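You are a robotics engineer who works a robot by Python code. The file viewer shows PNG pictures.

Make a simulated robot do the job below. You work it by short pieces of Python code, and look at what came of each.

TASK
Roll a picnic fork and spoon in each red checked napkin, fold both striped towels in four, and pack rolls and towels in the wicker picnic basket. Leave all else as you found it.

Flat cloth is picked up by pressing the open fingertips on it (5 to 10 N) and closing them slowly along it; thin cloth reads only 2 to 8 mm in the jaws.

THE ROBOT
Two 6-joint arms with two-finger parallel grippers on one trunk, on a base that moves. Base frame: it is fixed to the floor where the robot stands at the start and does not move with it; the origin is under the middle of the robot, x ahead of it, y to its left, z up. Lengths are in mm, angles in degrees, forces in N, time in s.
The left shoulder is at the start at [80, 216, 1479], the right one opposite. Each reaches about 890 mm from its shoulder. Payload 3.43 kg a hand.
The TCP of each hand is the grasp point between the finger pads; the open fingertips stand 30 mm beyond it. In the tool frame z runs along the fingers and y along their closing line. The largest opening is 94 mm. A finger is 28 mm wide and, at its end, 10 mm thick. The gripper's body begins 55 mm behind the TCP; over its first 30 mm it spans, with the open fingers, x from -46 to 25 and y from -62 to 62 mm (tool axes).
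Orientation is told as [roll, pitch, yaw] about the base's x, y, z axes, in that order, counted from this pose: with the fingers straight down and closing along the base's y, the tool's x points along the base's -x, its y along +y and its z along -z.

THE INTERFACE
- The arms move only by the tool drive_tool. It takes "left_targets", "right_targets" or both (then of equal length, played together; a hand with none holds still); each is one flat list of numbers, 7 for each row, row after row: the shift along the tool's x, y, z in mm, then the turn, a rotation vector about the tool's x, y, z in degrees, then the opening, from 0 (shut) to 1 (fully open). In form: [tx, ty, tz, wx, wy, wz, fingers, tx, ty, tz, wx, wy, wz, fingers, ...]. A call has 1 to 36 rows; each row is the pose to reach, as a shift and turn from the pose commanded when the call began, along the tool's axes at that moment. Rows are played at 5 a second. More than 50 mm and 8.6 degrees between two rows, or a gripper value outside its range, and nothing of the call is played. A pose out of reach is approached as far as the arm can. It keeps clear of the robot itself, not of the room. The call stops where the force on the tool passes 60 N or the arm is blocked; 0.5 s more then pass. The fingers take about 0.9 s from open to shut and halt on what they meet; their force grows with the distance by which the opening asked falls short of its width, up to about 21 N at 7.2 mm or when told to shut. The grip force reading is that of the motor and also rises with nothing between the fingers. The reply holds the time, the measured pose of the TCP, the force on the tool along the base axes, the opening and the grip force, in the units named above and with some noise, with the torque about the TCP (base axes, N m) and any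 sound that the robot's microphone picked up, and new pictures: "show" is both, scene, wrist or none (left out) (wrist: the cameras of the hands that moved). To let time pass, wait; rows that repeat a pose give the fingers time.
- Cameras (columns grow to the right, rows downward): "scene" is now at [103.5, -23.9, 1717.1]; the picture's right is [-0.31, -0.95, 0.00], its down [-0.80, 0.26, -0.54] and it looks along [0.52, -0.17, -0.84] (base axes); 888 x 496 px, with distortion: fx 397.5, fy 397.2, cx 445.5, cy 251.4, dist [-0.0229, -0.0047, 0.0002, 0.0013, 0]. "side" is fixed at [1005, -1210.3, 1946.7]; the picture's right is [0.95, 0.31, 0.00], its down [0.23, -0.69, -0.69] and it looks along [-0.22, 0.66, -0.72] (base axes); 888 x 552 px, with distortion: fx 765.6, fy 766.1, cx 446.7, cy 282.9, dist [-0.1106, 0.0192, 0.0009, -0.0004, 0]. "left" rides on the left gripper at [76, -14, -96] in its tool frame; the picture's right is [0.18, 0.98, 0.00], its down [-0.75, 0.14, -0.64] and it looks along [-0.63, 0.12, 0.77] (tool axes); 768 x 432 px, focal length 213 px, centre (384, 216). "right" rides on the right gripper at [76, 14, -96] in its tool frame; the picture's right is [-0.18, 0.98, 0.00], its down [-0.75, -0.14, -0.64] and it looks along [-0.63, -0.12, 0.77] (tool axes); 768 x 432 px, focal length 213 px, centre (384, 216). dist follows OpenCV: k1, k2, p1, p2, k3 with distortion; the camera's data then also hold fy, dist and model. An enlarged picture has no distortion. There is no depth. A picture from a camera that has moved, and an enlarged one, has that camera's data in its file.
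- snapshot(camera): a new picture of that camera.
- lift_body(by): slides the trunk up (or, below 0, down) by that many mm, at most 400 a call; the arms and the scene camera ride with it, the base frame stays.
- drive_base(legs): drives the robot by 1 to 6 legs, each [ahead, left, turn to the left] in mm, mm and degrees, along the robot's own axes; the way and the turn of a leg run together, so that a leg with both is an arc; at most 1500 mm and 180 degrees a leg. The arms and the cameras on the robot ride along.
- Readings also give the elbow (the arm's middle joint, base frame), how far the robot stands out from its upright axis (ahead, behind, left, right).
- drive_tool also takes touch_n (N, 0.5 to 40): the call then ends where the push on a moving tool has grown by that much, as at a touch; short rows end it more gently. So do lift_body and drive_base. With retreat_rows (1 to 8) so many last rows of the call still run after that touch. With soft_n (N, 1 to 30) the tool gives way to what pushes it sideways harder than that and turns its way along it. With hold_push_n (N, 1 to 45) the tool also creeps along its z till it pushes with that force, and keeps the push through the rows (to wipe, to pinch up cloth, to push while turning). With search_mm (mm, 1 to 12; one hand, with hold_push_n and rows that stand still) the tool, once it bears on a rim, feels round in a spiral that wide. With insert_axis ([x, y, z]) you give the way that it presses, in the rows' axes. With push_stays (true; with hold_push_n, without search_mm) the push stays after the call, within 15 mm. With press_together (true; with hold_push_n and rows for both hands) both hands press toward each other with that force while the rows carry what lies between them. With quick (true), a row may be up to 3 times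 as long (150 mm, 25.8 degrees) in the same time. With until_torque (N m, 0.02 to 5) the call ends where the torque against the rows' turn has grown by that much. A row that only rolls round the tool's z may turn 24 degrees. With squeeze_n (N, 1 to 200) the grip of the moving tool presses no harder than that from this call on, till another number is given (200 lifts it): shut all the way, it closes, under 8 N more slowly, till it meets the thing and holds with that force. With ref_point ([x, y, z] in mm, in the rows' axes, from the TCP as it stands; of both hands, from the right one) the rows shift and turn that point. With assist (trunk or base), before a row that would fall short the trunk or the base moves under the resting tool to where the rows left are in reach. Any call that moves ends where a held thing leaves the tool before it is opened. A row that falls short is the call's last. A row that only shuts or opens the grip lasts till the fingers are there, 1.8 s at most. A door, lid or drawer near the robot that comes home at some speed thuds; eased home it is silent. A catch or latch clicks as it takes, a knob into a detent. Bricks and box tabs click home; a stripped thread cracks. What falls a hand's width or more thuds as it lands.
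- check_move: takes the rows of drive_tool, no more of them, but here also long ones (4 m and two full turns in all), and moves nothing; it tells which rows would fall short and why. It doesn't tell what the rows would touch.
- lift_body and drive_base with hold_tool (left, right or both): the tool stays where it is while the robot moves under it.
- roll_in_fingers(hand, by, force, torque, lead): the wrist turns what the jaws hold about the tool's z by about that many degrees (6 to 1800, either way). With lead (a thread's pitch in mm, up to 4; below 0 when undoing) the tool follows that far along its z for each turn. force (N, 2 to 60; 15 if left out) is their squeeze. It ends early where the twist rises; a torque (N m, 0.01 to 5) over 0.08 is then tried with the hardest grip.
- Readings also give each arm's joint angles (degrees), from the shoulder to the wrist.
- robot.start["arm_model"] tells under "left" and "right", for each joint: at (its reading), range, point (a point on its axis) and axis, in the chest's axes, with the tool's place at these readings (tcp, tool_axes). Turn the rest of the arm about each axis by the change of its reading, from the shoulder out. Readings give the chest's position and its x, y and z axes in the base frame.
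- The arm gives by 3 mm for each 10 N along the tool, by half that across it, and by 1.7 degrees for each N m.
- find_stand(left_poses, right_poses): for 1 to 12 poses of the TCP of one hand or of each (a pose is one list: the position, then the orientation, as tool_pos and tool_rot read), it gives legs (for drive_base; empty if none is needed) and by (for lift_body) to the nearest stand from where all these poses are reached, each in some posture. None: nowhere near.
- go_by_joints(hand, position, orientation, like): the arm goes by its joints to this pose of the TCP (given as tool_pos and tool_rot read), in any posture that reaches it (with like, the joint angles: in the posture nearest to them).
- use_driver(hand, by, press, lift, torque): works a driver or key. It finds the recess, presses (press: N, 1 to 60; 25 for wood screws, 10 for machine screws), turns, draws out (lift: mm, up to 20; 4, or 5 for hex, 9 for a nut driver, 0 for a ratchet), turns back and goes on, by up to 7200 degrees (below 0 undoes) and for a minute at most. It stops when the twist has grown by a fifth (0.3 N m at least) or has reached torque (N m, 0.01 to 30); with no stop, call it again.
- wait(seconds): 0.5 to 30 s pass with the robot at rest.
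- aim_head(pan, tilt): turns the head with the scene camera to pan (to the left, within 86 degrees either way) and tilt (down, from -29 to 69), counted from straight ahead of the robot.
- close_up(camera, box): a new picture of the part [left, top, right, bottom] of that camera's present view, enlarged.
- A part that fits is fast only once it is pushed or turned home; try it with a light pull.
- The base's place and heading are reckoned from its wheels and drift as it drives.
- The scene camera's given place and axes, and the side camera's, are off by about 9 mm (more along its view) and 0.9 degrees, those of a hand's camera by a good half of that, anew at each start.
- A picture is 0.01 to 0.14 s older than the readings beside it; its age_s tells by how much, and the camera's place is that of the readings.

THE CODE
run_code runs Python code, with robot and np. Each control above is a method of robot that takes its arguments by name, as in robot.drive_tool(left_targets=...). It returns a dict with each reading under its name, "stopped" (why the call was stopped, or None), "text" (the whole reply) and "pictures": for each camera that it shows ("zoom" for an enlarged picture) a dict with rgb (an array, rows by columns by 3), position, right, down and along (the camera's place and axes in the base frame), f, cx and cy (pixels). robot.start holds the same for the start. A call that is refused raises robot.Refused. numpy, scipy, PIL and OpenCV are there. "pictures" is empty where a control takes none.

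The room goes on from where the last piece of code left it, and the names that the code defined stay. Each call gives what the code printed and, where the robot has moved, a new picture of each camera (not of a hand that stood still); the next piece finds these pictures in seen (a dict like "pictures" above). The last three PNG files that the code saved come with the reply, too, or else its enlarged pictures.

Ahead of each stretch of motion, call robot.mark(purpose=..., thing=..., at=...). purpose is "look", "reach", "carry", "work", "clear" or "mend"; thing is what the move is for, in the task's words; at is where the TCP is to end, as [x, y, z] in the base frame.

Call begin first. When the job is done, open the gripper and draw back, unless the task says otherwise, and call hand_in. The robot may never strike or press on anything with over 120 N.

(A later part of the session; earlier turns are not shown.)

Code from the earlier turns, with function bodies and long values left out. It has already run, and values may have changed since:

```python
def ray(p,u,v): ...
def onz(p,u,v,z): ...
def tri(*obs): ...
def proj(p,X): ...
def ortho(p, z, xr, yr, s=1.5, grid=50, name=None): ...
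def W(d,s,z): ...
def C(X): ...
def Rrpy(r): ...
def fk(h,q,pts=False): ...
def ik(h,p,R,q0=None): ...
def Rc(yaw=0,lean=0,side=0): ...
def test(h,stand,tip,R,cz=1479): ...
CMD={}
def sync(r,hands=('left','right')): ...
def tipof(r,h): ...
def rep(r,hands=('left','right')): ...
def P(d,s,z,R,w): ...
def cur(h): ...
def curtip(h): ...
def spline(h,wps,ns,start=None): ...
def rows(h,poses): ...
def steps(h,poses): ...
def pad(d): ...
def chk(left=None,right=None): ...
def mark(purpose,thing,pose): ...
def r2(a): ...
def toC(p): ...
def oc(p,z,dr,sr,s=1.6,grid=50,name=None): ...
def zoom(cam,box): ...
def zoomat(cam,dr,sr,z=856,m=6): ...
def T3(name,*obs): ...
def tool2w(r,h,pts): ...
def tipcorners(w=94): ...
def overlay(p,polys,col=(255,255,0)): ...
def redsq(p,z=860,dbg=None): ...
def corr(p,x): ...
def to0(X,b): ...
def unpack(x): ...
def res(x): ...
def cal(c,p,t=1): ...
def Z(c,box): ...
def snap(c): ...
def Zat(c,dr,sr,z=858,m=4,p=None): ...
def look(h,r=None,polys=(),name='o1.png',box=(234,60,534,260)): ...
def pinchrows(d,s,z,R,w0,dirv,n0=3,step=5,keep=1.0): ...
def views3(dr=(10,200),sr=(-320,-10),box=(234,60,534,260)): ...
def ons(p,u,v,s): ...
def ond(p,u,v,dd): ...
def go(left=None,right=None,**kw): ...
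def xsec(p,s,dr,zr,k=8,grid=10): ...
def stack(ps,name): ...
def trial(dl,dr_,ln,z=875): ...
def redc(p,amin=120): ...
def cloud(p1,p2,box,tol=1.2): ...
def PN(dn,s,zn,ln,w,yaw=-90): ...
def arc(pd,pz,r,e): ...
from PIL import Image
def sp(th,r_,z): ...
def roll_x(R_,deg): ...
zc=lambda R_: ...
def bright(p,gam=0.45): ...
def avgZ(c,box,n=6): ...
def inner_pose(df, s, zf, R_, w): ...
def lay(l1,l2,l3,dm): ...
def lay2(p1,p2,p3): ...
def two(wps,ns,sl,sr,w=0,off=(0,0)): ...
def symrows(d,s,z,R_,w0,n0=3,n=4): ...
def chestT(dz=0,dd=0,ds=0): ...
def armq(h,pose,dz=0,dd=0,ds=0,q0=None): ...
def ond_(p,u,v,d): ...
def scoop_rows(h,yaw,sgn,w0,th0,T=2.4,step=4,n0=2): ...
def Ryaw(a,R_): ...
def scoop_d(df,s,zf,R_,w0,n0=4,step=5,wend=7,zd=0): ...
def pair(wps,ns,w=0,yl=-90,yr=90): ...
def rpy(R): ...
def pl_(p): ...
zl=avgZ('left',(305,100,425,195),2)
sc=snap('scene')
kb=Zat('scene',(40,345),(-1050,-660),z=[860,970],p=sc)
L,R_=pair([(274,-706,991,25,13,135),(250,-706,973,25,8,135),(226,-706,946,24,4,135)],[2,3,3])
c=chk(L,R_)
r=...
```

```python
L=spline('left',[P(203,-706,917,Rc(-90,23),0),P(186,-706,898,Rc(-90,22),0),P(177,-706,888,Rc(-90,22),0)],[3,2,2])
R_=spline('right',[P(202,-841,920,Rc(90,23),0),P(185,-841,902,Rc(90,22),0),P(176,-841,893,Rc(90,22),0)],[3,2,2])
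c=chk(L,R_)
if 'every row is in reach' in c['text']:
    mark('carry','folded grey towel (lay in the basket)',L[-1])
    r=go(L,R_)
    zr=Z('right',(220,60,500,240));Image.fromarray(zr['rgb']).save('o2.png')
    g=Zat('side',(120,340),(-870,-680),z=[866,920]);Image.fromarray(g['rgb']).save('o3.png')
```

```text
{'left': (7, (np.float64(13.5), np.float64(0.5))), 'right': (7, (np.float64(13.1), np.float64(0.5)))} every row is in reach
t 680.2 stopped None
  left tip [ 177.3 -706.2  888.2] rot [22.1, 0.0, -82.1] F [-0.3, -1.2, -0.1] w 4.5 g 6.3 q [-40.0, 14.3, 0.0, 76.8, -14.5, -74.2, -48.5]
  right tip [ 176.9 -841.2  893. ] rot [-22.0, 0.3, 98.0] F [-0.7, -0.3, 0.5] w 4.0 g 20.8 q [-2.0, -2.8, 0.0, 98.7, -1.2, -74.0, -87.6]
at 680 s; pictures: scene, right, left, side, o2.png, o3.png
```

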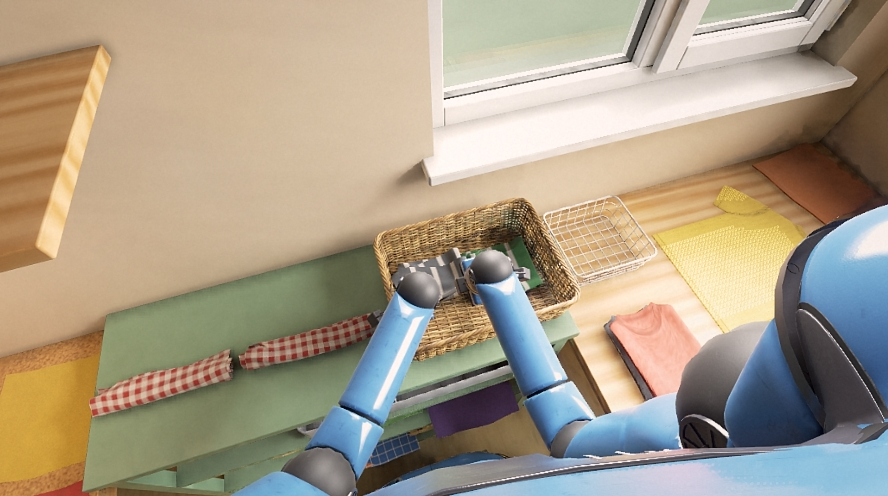

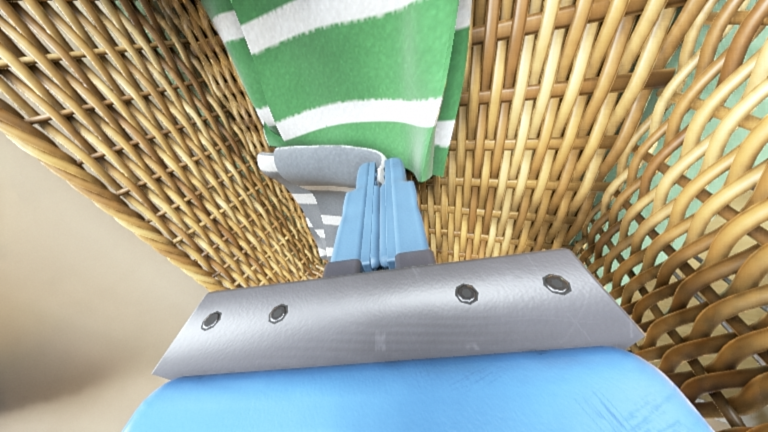

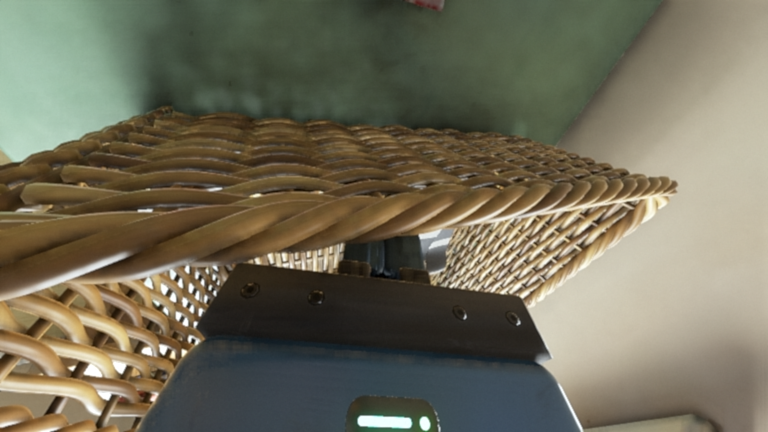

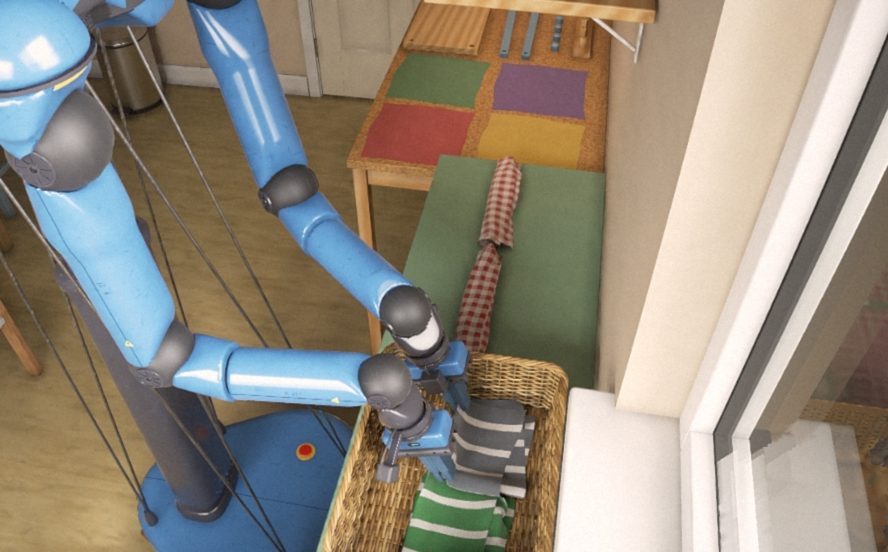

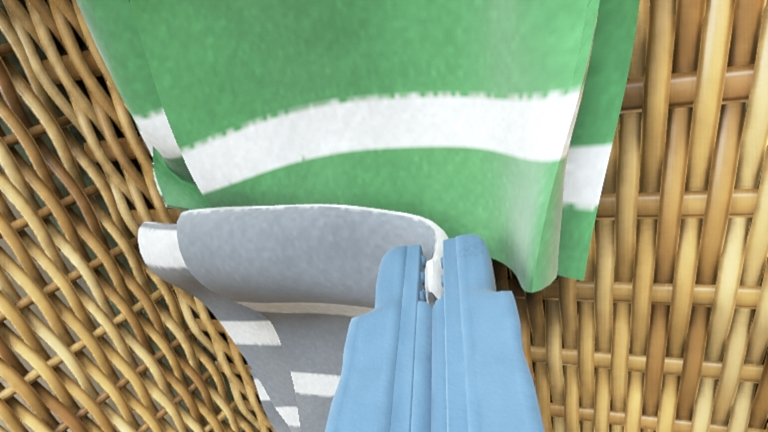

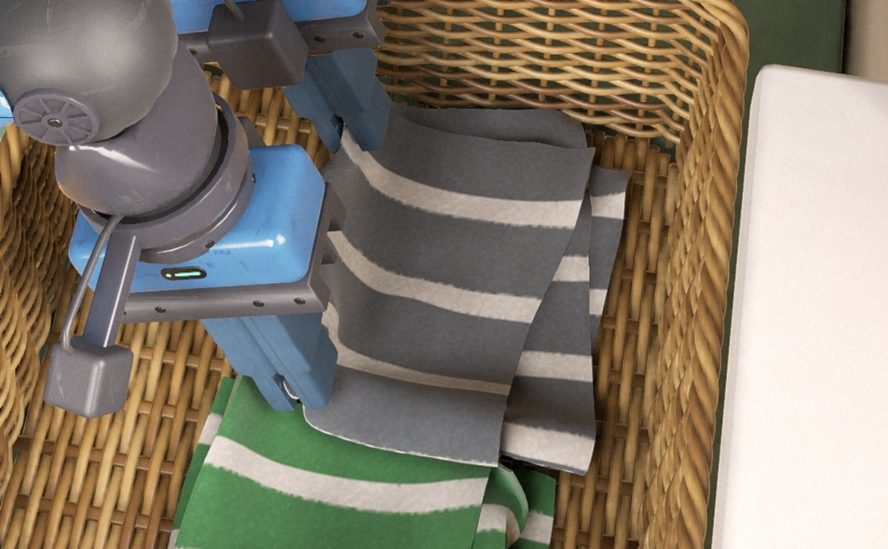

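```python
st=[P(174,-706,888,Rc(-90,21),17),P(173,-841,893,Rc(90,21),17)]
gL=P(170,-333,915,Rc(-90,1),66);gR=P(166,-577,915,Rc(90,1,2),66)
L=[st[0]]*2+spline('left',[P(160,-706,900,Rc(-90,19),18),P(150,-706,945,Rc(-90,15),22),P(150,-672,1003,Rc(-90,13),35),P(160,-500,1000,Rc(-90,10),60),P(168,-360,960,Rc(-90,4),66),gL],[2,2,3,5,4,3],start=st[0])
R_=[st[1]]*2+spline('right',[P(159,-841,905,Rc(90,19),18),P(150,-841,948,Rc(90,15),22),P(150,-815,1005,Rc(90,13),35),P(160,-660,1008,Rc(90,11,1),60),P(165,-582,975,Rc(90,5,2),66),gR],[2,2,3,5,4,3],start=st[1])
c=chk(L,R_)
print([np.round(C(p[0]+30*p[1][:,2])[1:]).tolist() for p in R_[8:]])
if 'every row is in reach' in c['text']:
    mark('clear','folded grey towel (let go)',L[8])
    r=go(L[:9],R_[:9])
    mark('reach','napkin roll with fork and spoon',gL)
    r=go(L[9:],R_[9:])
    zl=Z('left',(234,60,534,260));zr=Z('right',(234,60,534,260))
    Image.fromarray(np.hstack([zl['rgb'],zr['rgb']])).save('o1.png')
    a=oc(zl,868,(110,230),(-400,-280),4.5,10);b=oc(zr,868,(110,230),(-630,-510),4.5,10)
    Image.fromarray(np.hstack([a,b])).save('o2.png')
    k=Zat('scene',(120,330),(-1030,-670),z=[866,890]);Image.fromarray(k['rgb']).save('o3.png')
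```

```text
{'left': (21, (np.float64(42.9), np.float64(2.0))), 'right': (21, (np.float64(37.3), np.float64(2.0)))} every row is in reach
[[-815.0, 1005.0], [-794.0, 1006.0], [-763.0, 1007.0], [-725.0, 1008.0], [-689.0, 1008.0], [-660.0, 1008.0], [-635.0, 1005.0], [-611.0, 997.0], [-591.0, 987.0], [-582.0, 975.0], [-579.0, 960.0], [-578.0, 939.0], [-577.0, 915.0]]
t 682.6 stopped None
  left tip [ 150.2 -671.6 1003.4] rot [13.1, 0.0, -82.1] F [0.6, 0.4, -0.7] w 34.7 g 0.1 q [-35.7, 14.1, 0.0, 100.1, -7.7, -103.3, -57.2]
  right tip [ 150.9 -814.7 1005.4] rot [-13.0, -0.2, 97.9] F [-0.8, -0.5, -0.8] w 35.0 g 0.0 q [-6.0, 2.4, 0.0, 115.6, -1.3, -105.1, -84.0]
t 685.5 stopped None
  left tip [ 170.1 -332.5  914.3] rot [1.1, 0.0, -82.2] F [-0.2, 0.2, -1.8] w 65.8 g 0.0 q [11.8, 11.6, 0.0, 88.4, 0.3, -98.9, -102.3]
  right tip [ 166.6 -576.9  914.5] rot [-1.2, 2.3, 97.8] F [-0.2, -0.6, -0.5] w 65.9 g 0.1 q [-34.5, 24.2, 0.0, 70.0, -2.6, -94.5, -55.2]
at 685 s; pictures: scene, right, left, side, o1.png, o2.png, o3.png
```

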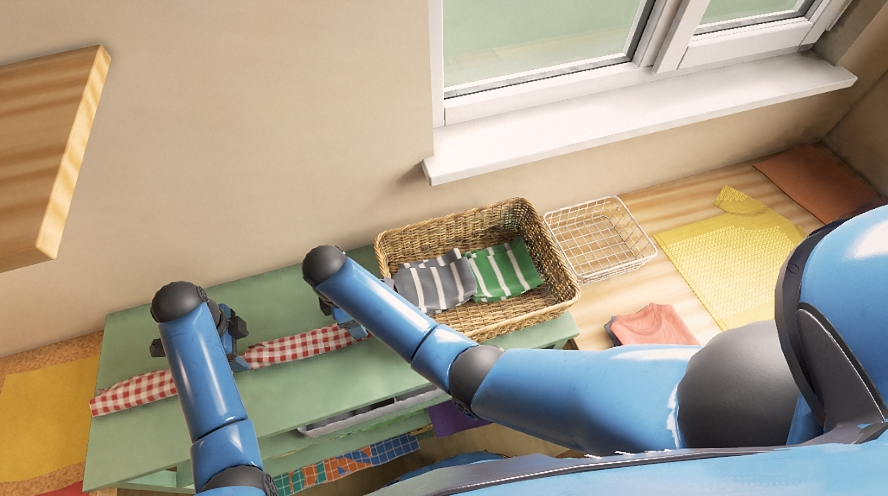

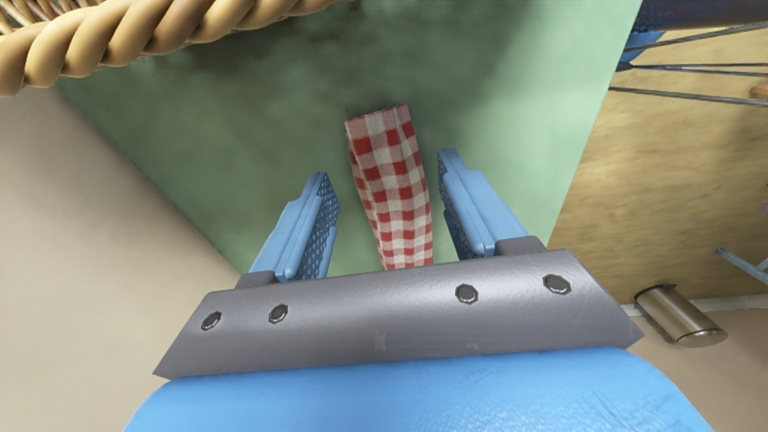

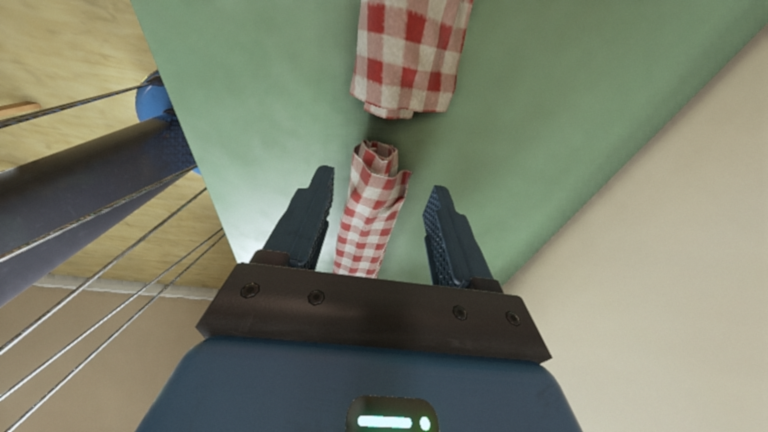

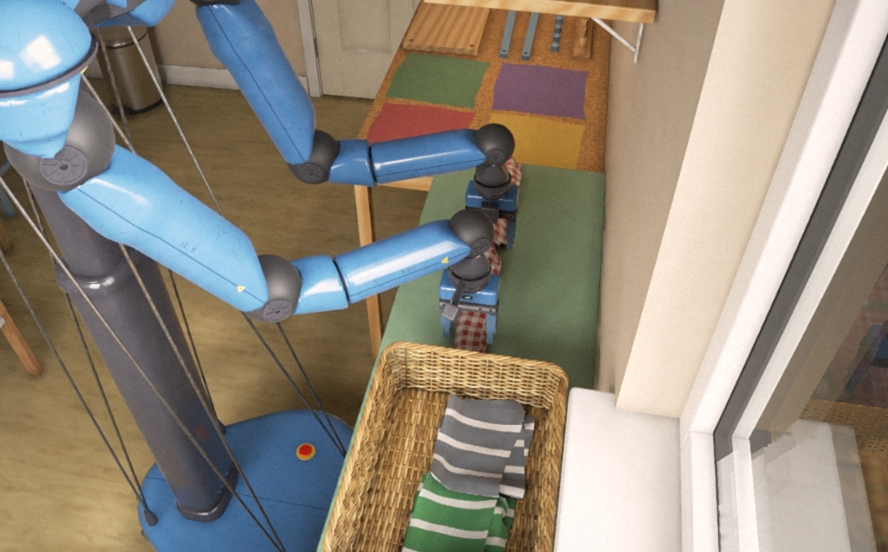

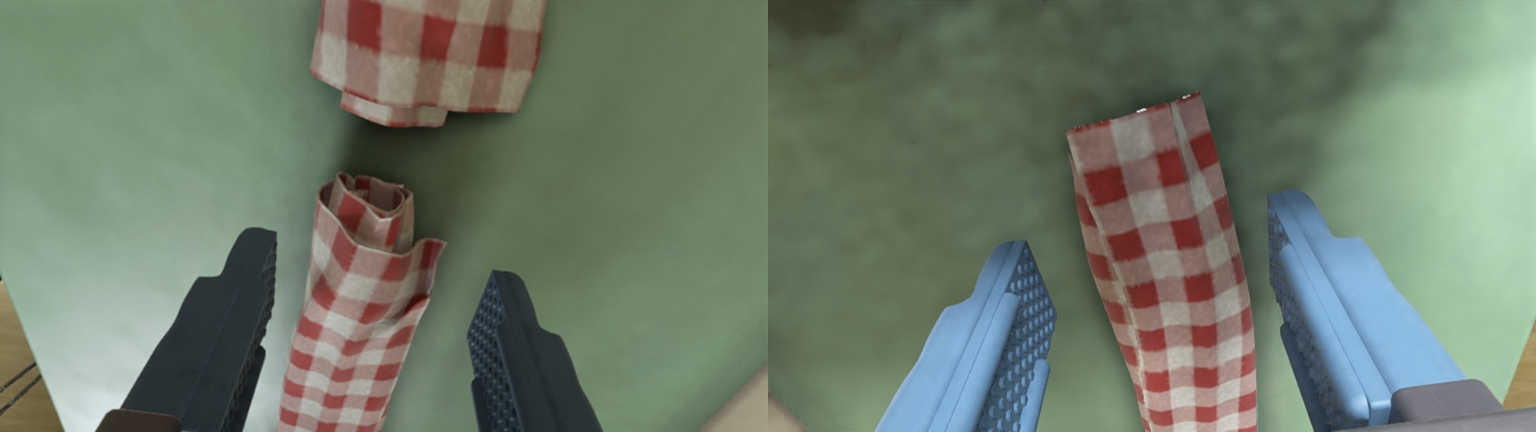

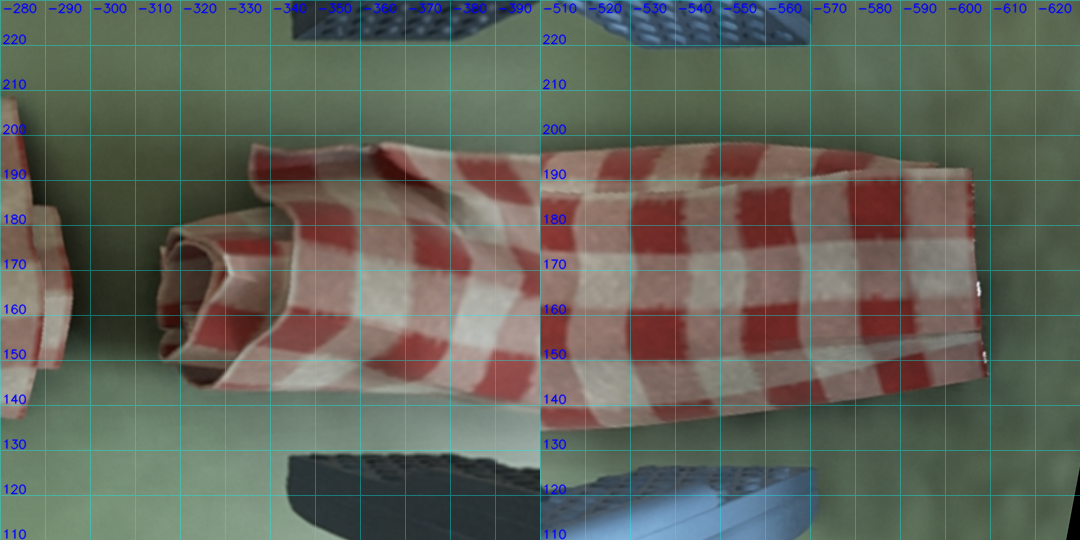

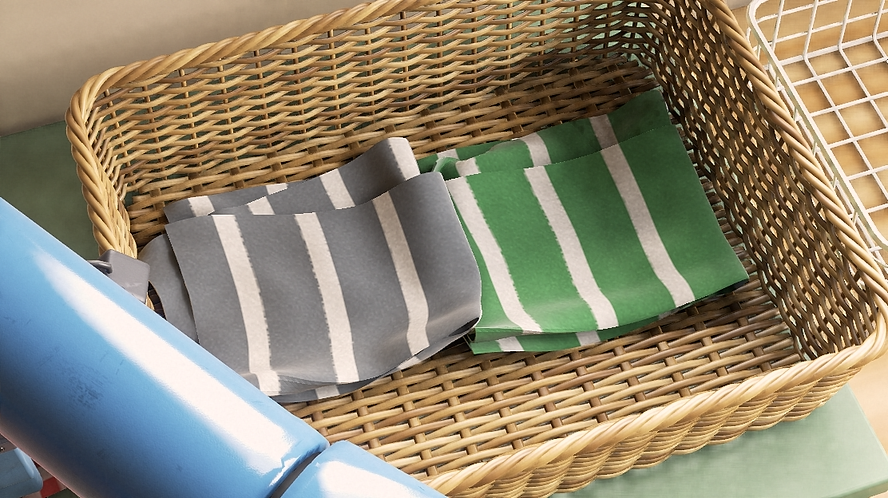

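```python
RL=Rc(-90,1);RR=Rc(92,1,2.5)
CMD['left'][2]=65.8;CMD['right'][2]=65.9
gL=P(170,-338,864.5,RL,65.8);gR=P(168.5,-579,864.5,RR,65.9)
L=spline('left',[gL],[5]);R_=spline('right',[gR],[5])
mark('reach','napkin roll with fork and spoon (both ends)',gL)
r=go(L,R_)
zl=Z('left',(234,60,534,260));zr=Z('right',(234,60,534,260))
Image.fromarray(np.hstack([zl['rgb'],zr['rgb']])).save('o1.png')
```

```text
t 686.8 stopped None
  left tip [ 170.1 -338.   863.8] rot [1.1, 0.0, -82.2] F [-0.6, -0.2, -0.9] w 65.8 g 0.1 q [11.1, 11.6, 0.0, 79.3, 0.2, -89.8, -101.6]
  right tip [ 169.9 -579.   864. ] rot [-0.9, 2.4, 99.7] F [0.1, -1.8, -0.3] w 65.9 g 0.0 q [-34.1, 26.0, 0.0, 58.0, -2.6, -84.5, -57.1]
at 687 s; pictures: scene, right, left, side, o1.png
```

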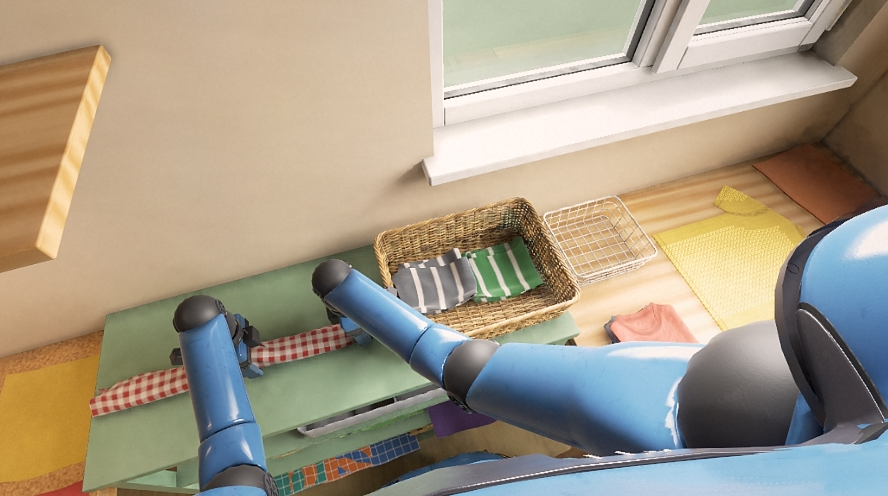

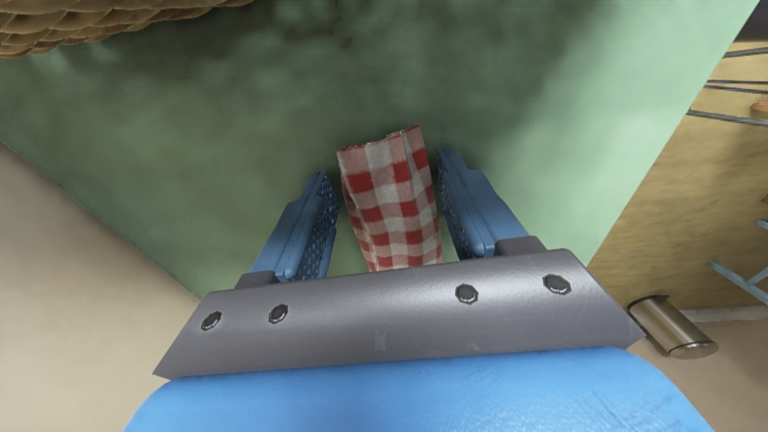

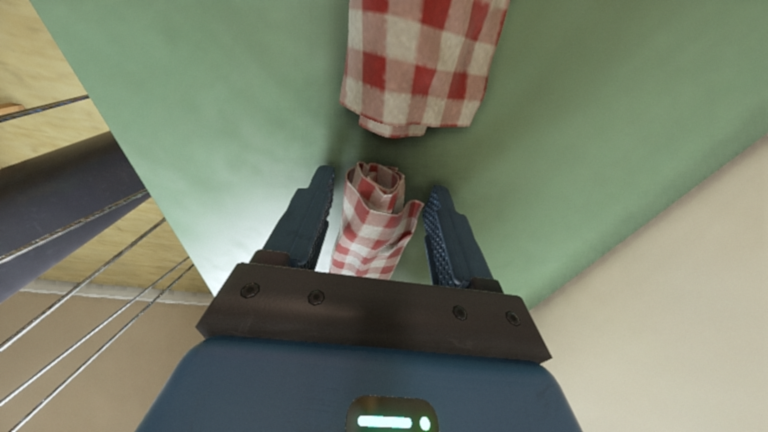

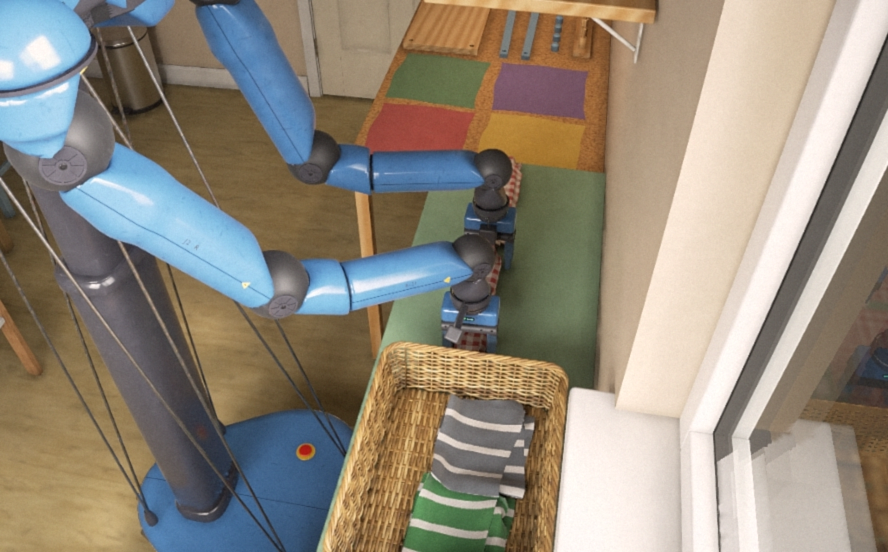

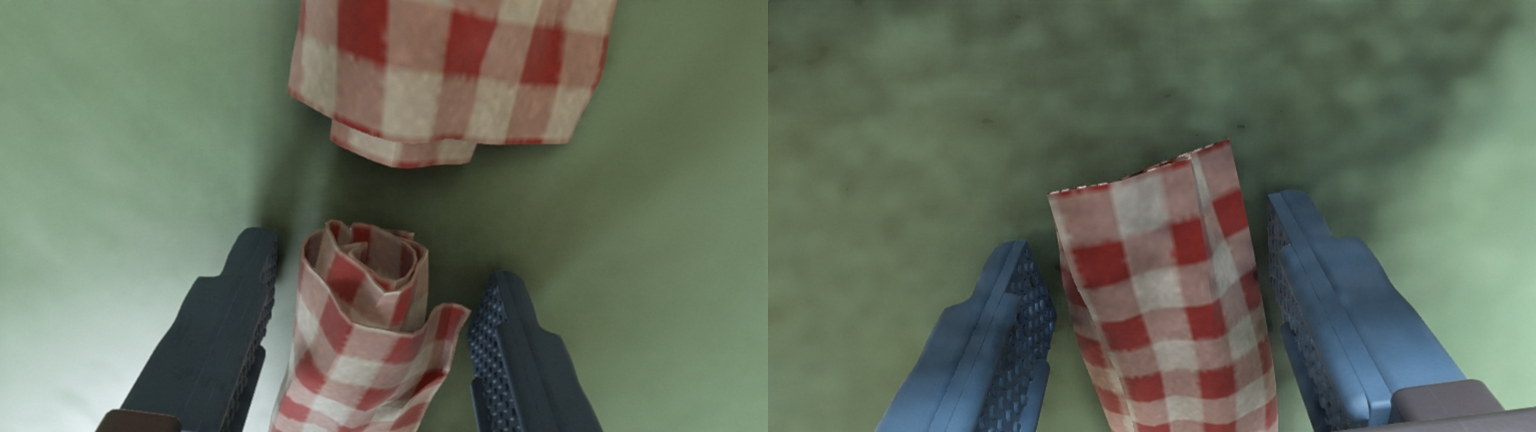

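```python
L=symrows(169,-338,862.5,RL,65.8,n0=2,n=5);R_=symrows(168.5,-579,862.5,RR,65.9,n0=2,n=5)
mark('reach','napkin roll with fork and spoon (pinch both ends)',L[-1])
r=go(L,R_,hold_push_n=4)
zl=Z('left',(284,100,484,240));zr=Z('right',(284,100,484,240))
Image.fromarray(np.hstack([zl['rgb'],zr['rgb']])).save('o1.png')
k=Zat('scene',(120,220),(-600,-320),z=[860,900]);Image.fromarray(k['rgb']).save('o2.png')
```

```text
t 689.8 stopped stopped in row 5 (left hand): the held thing left the tool; the commanded pose is now the measured one
  left tip [ 167.8 -337.3  859.9] rot [0.2, -0.1, -81.9] F [-0.6, -0.9, -0.8] w 16.6 g 0.6 q [11.2, 11.9, 0.0, 78.1, 0.1, -89.9, -101.4]
  right tip [ 170.3 -579.3  861. ] rot [-0.8, 2.5, 100.0] F [-1.1, 0.5, 0.0] w 25.4 g 0.5 q [-34.1, 26.3, 0.0, 56.9, -2.6, -83.9, -57.3]
at 690 s; pictures: scene, right, left, side, o1.png, o2.png
```

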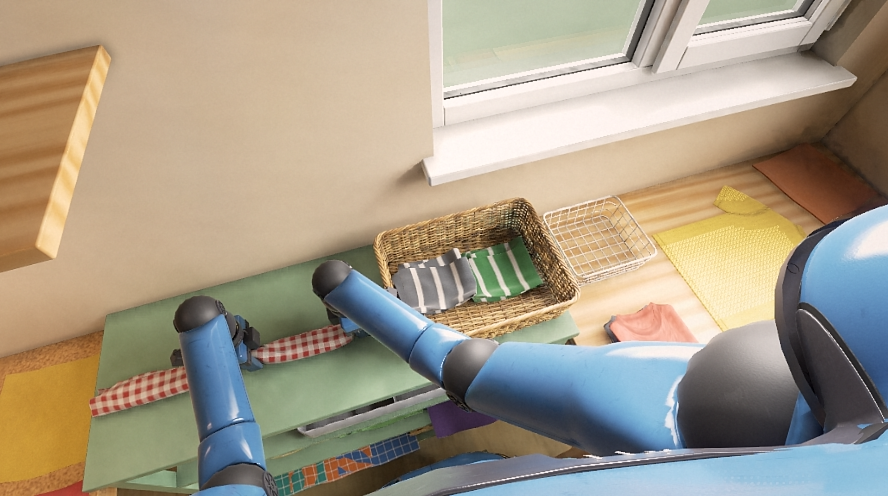

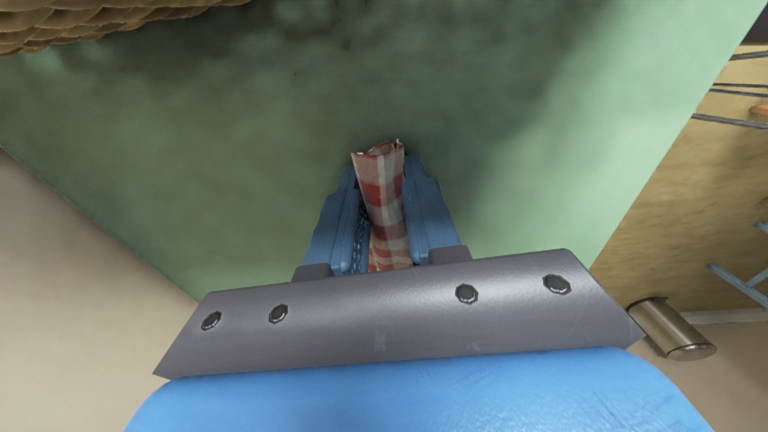

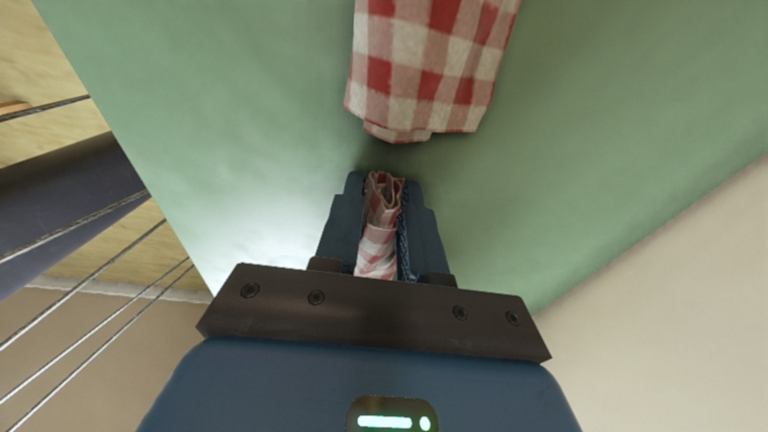

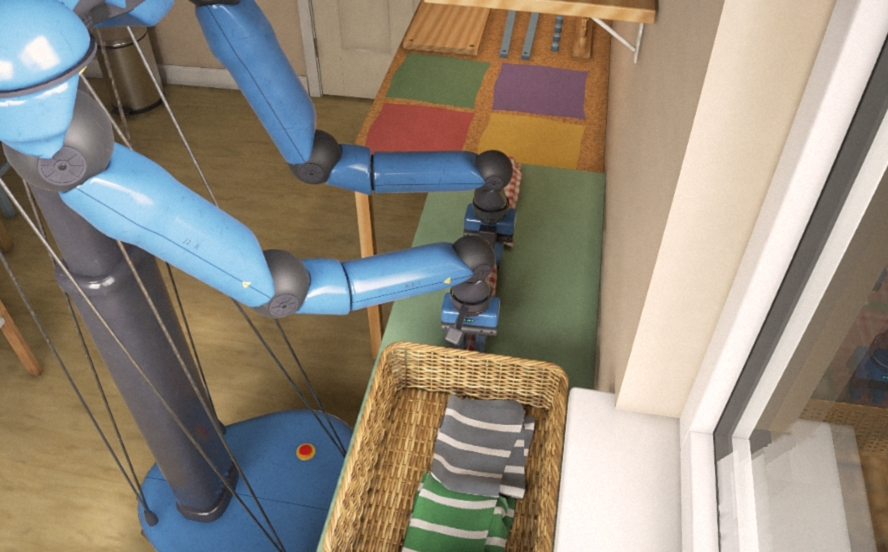

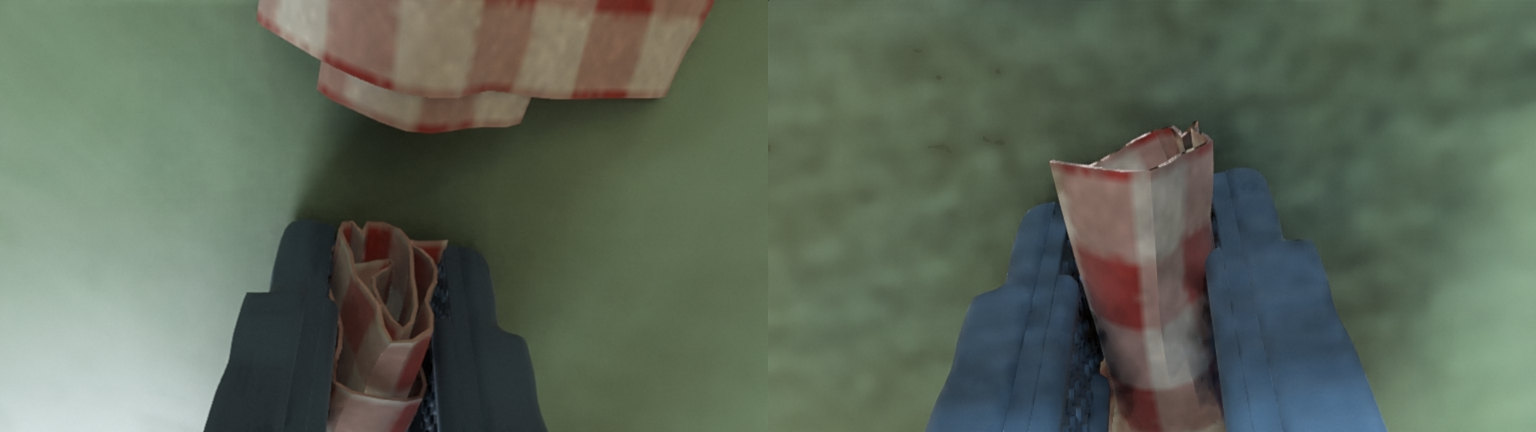

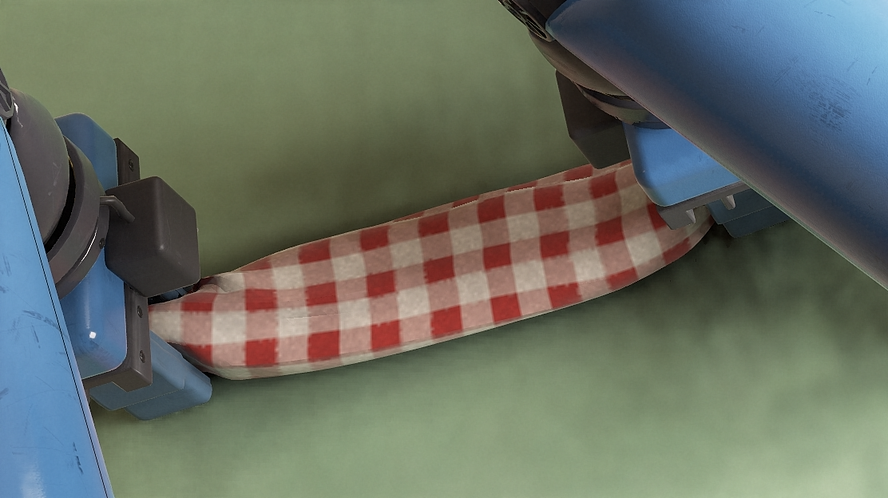

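```python
CMD['left'][2]=16.6;CMD['right'][2]=25.4
a=cur('left');b=cur('right')
up=np.array([0,0,1.0])
L=[(a[0]+up*0.8,a[1],w) for w in (12,0,0,0)];R_=[(b[0]+up*0.3,b[1],w) for w in (13,0,0,0)]
r=go(L,R_)
zl=Z('left',(284,100,484,240));zr=Z('right',(284,100,484,240))
Image.fromarray(np.hstack([zl['rgb'],zr['rgb']])).save('o1.png')
```

```text
t 696.4 stopped None
  left tip [ 167.5 -337.1  859.9] rot [0.2, -0.1, -81.9] F [-0.3, -1.6, 0.0] w 8.2 g 14.5 q [11.2, 12.0, 0.0, 78.0, 0.1, -89.8, -101.4]
  right tip [ 169.5 -579.   861. ] rot [-0.8, 2.5, 99.9] F [-1.0, 0.5, 0.2] w 8.3 g 9.0 q [-34.1, 26.3, 0.0, 56.8, -2.6, -83.8, -57.3]
at 696 s; pictures: scene, right, left, side, o1.png
```

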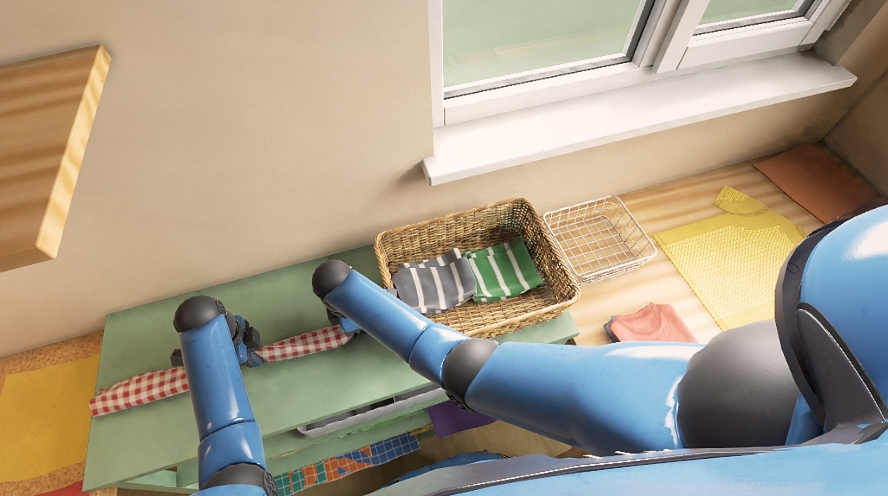

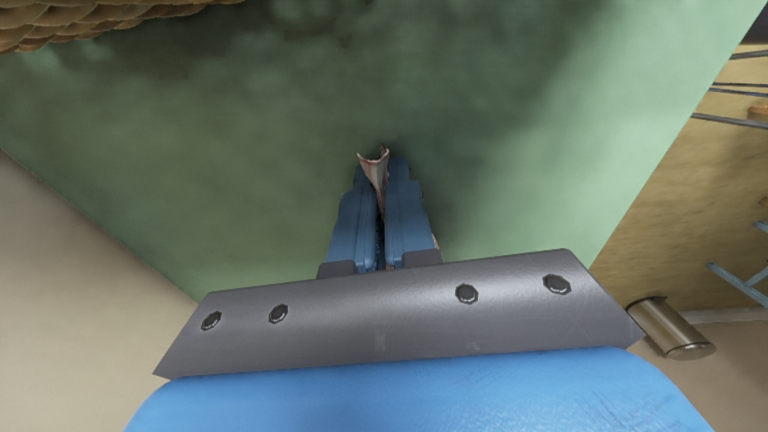

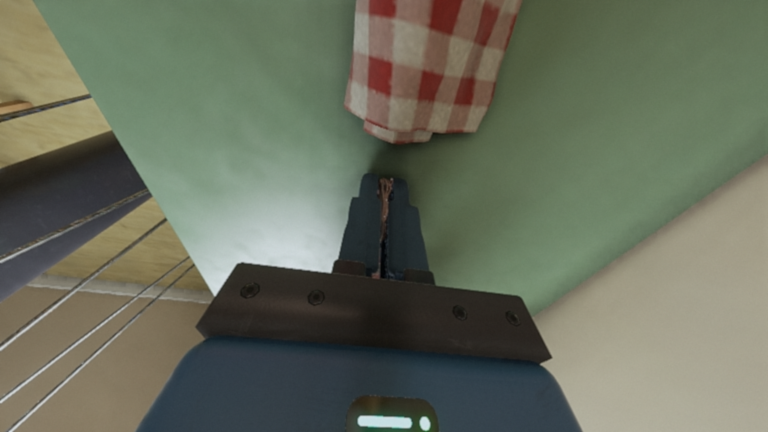

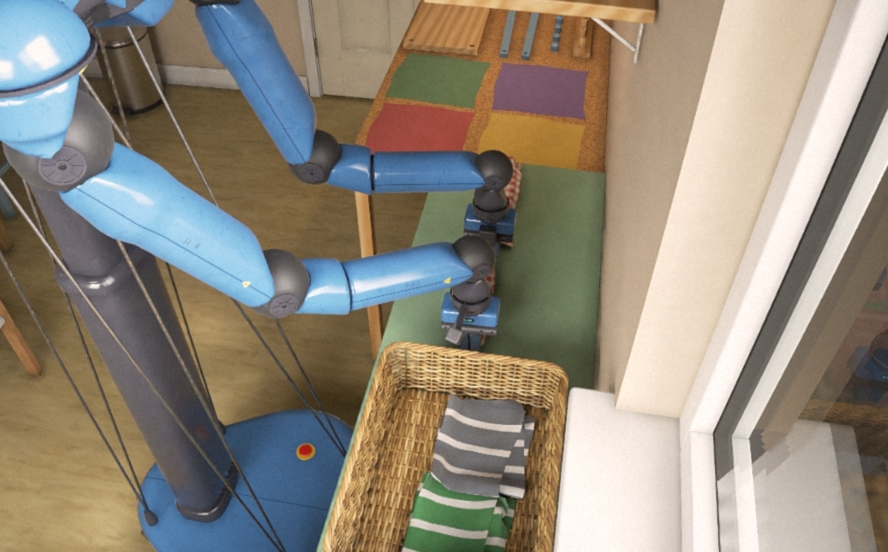

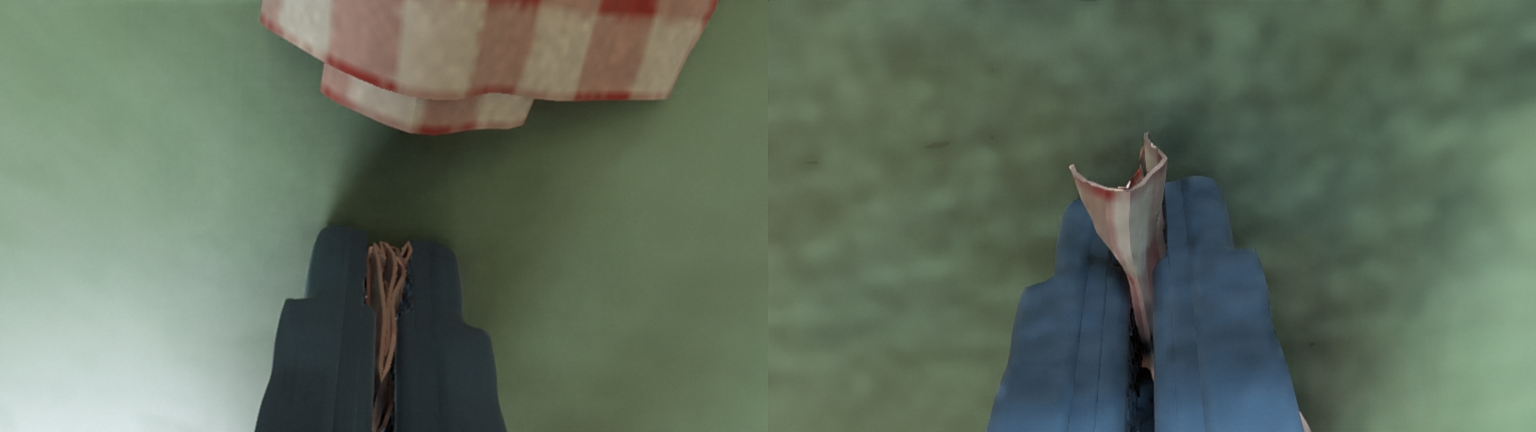

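```python
L=spline('left',[P(168,-336,868,Rc(-90,1),0),P(166,-335.6,905,Rc(-90,2),0)],[2,4])
R_=spline('right',[P(169,-580,869,Rc(91,1,2),0),P(166,-580.2,905,Rc(90,2,1),0)],[2,4])
mark('carry','napkin roll with fork and spoon',L[-1])
r=go(L,R_)
zl=Z('left',(284,100,484,240));zr=Z('right',(284,100,484,240))
Image.fromarray(np.hstack([zl['rgb'],zr['rgb']])).save('o1.png')
k=Zat('scene',(120,220),(-600,-320),z=[860,930]);Image.fromarray(k['rgb']).save('o2.png')
g=Zat('side',(110,230),(-600,-320),z=[860,930]);Image.fromarray(g['rgb']).save('o3.png')
```

```text
t 698.2 stopped None
  left tip [ 165.1 -335.3  903.7] rot [2.2, -0.2, -82.4] F [0.5, -1.0, -1.6] w 8.1 g 14.8 q [11.8, 10.0, 0.0, 88.5, 0.7, -96.5, -102.4]
  right tip [ 165.4 -579.3  904.4] rot [-1.7, 1.4, 98.0] F [0.2, 0.8, -1.9] w 8.2 g 8.6 q [-34.1, 23.1, 0.0, 69.9, -2.1, -92.3, -55.8]
at 699 s; pictures: scene, right, left, side, o1.png, o2.png, o3.png
```

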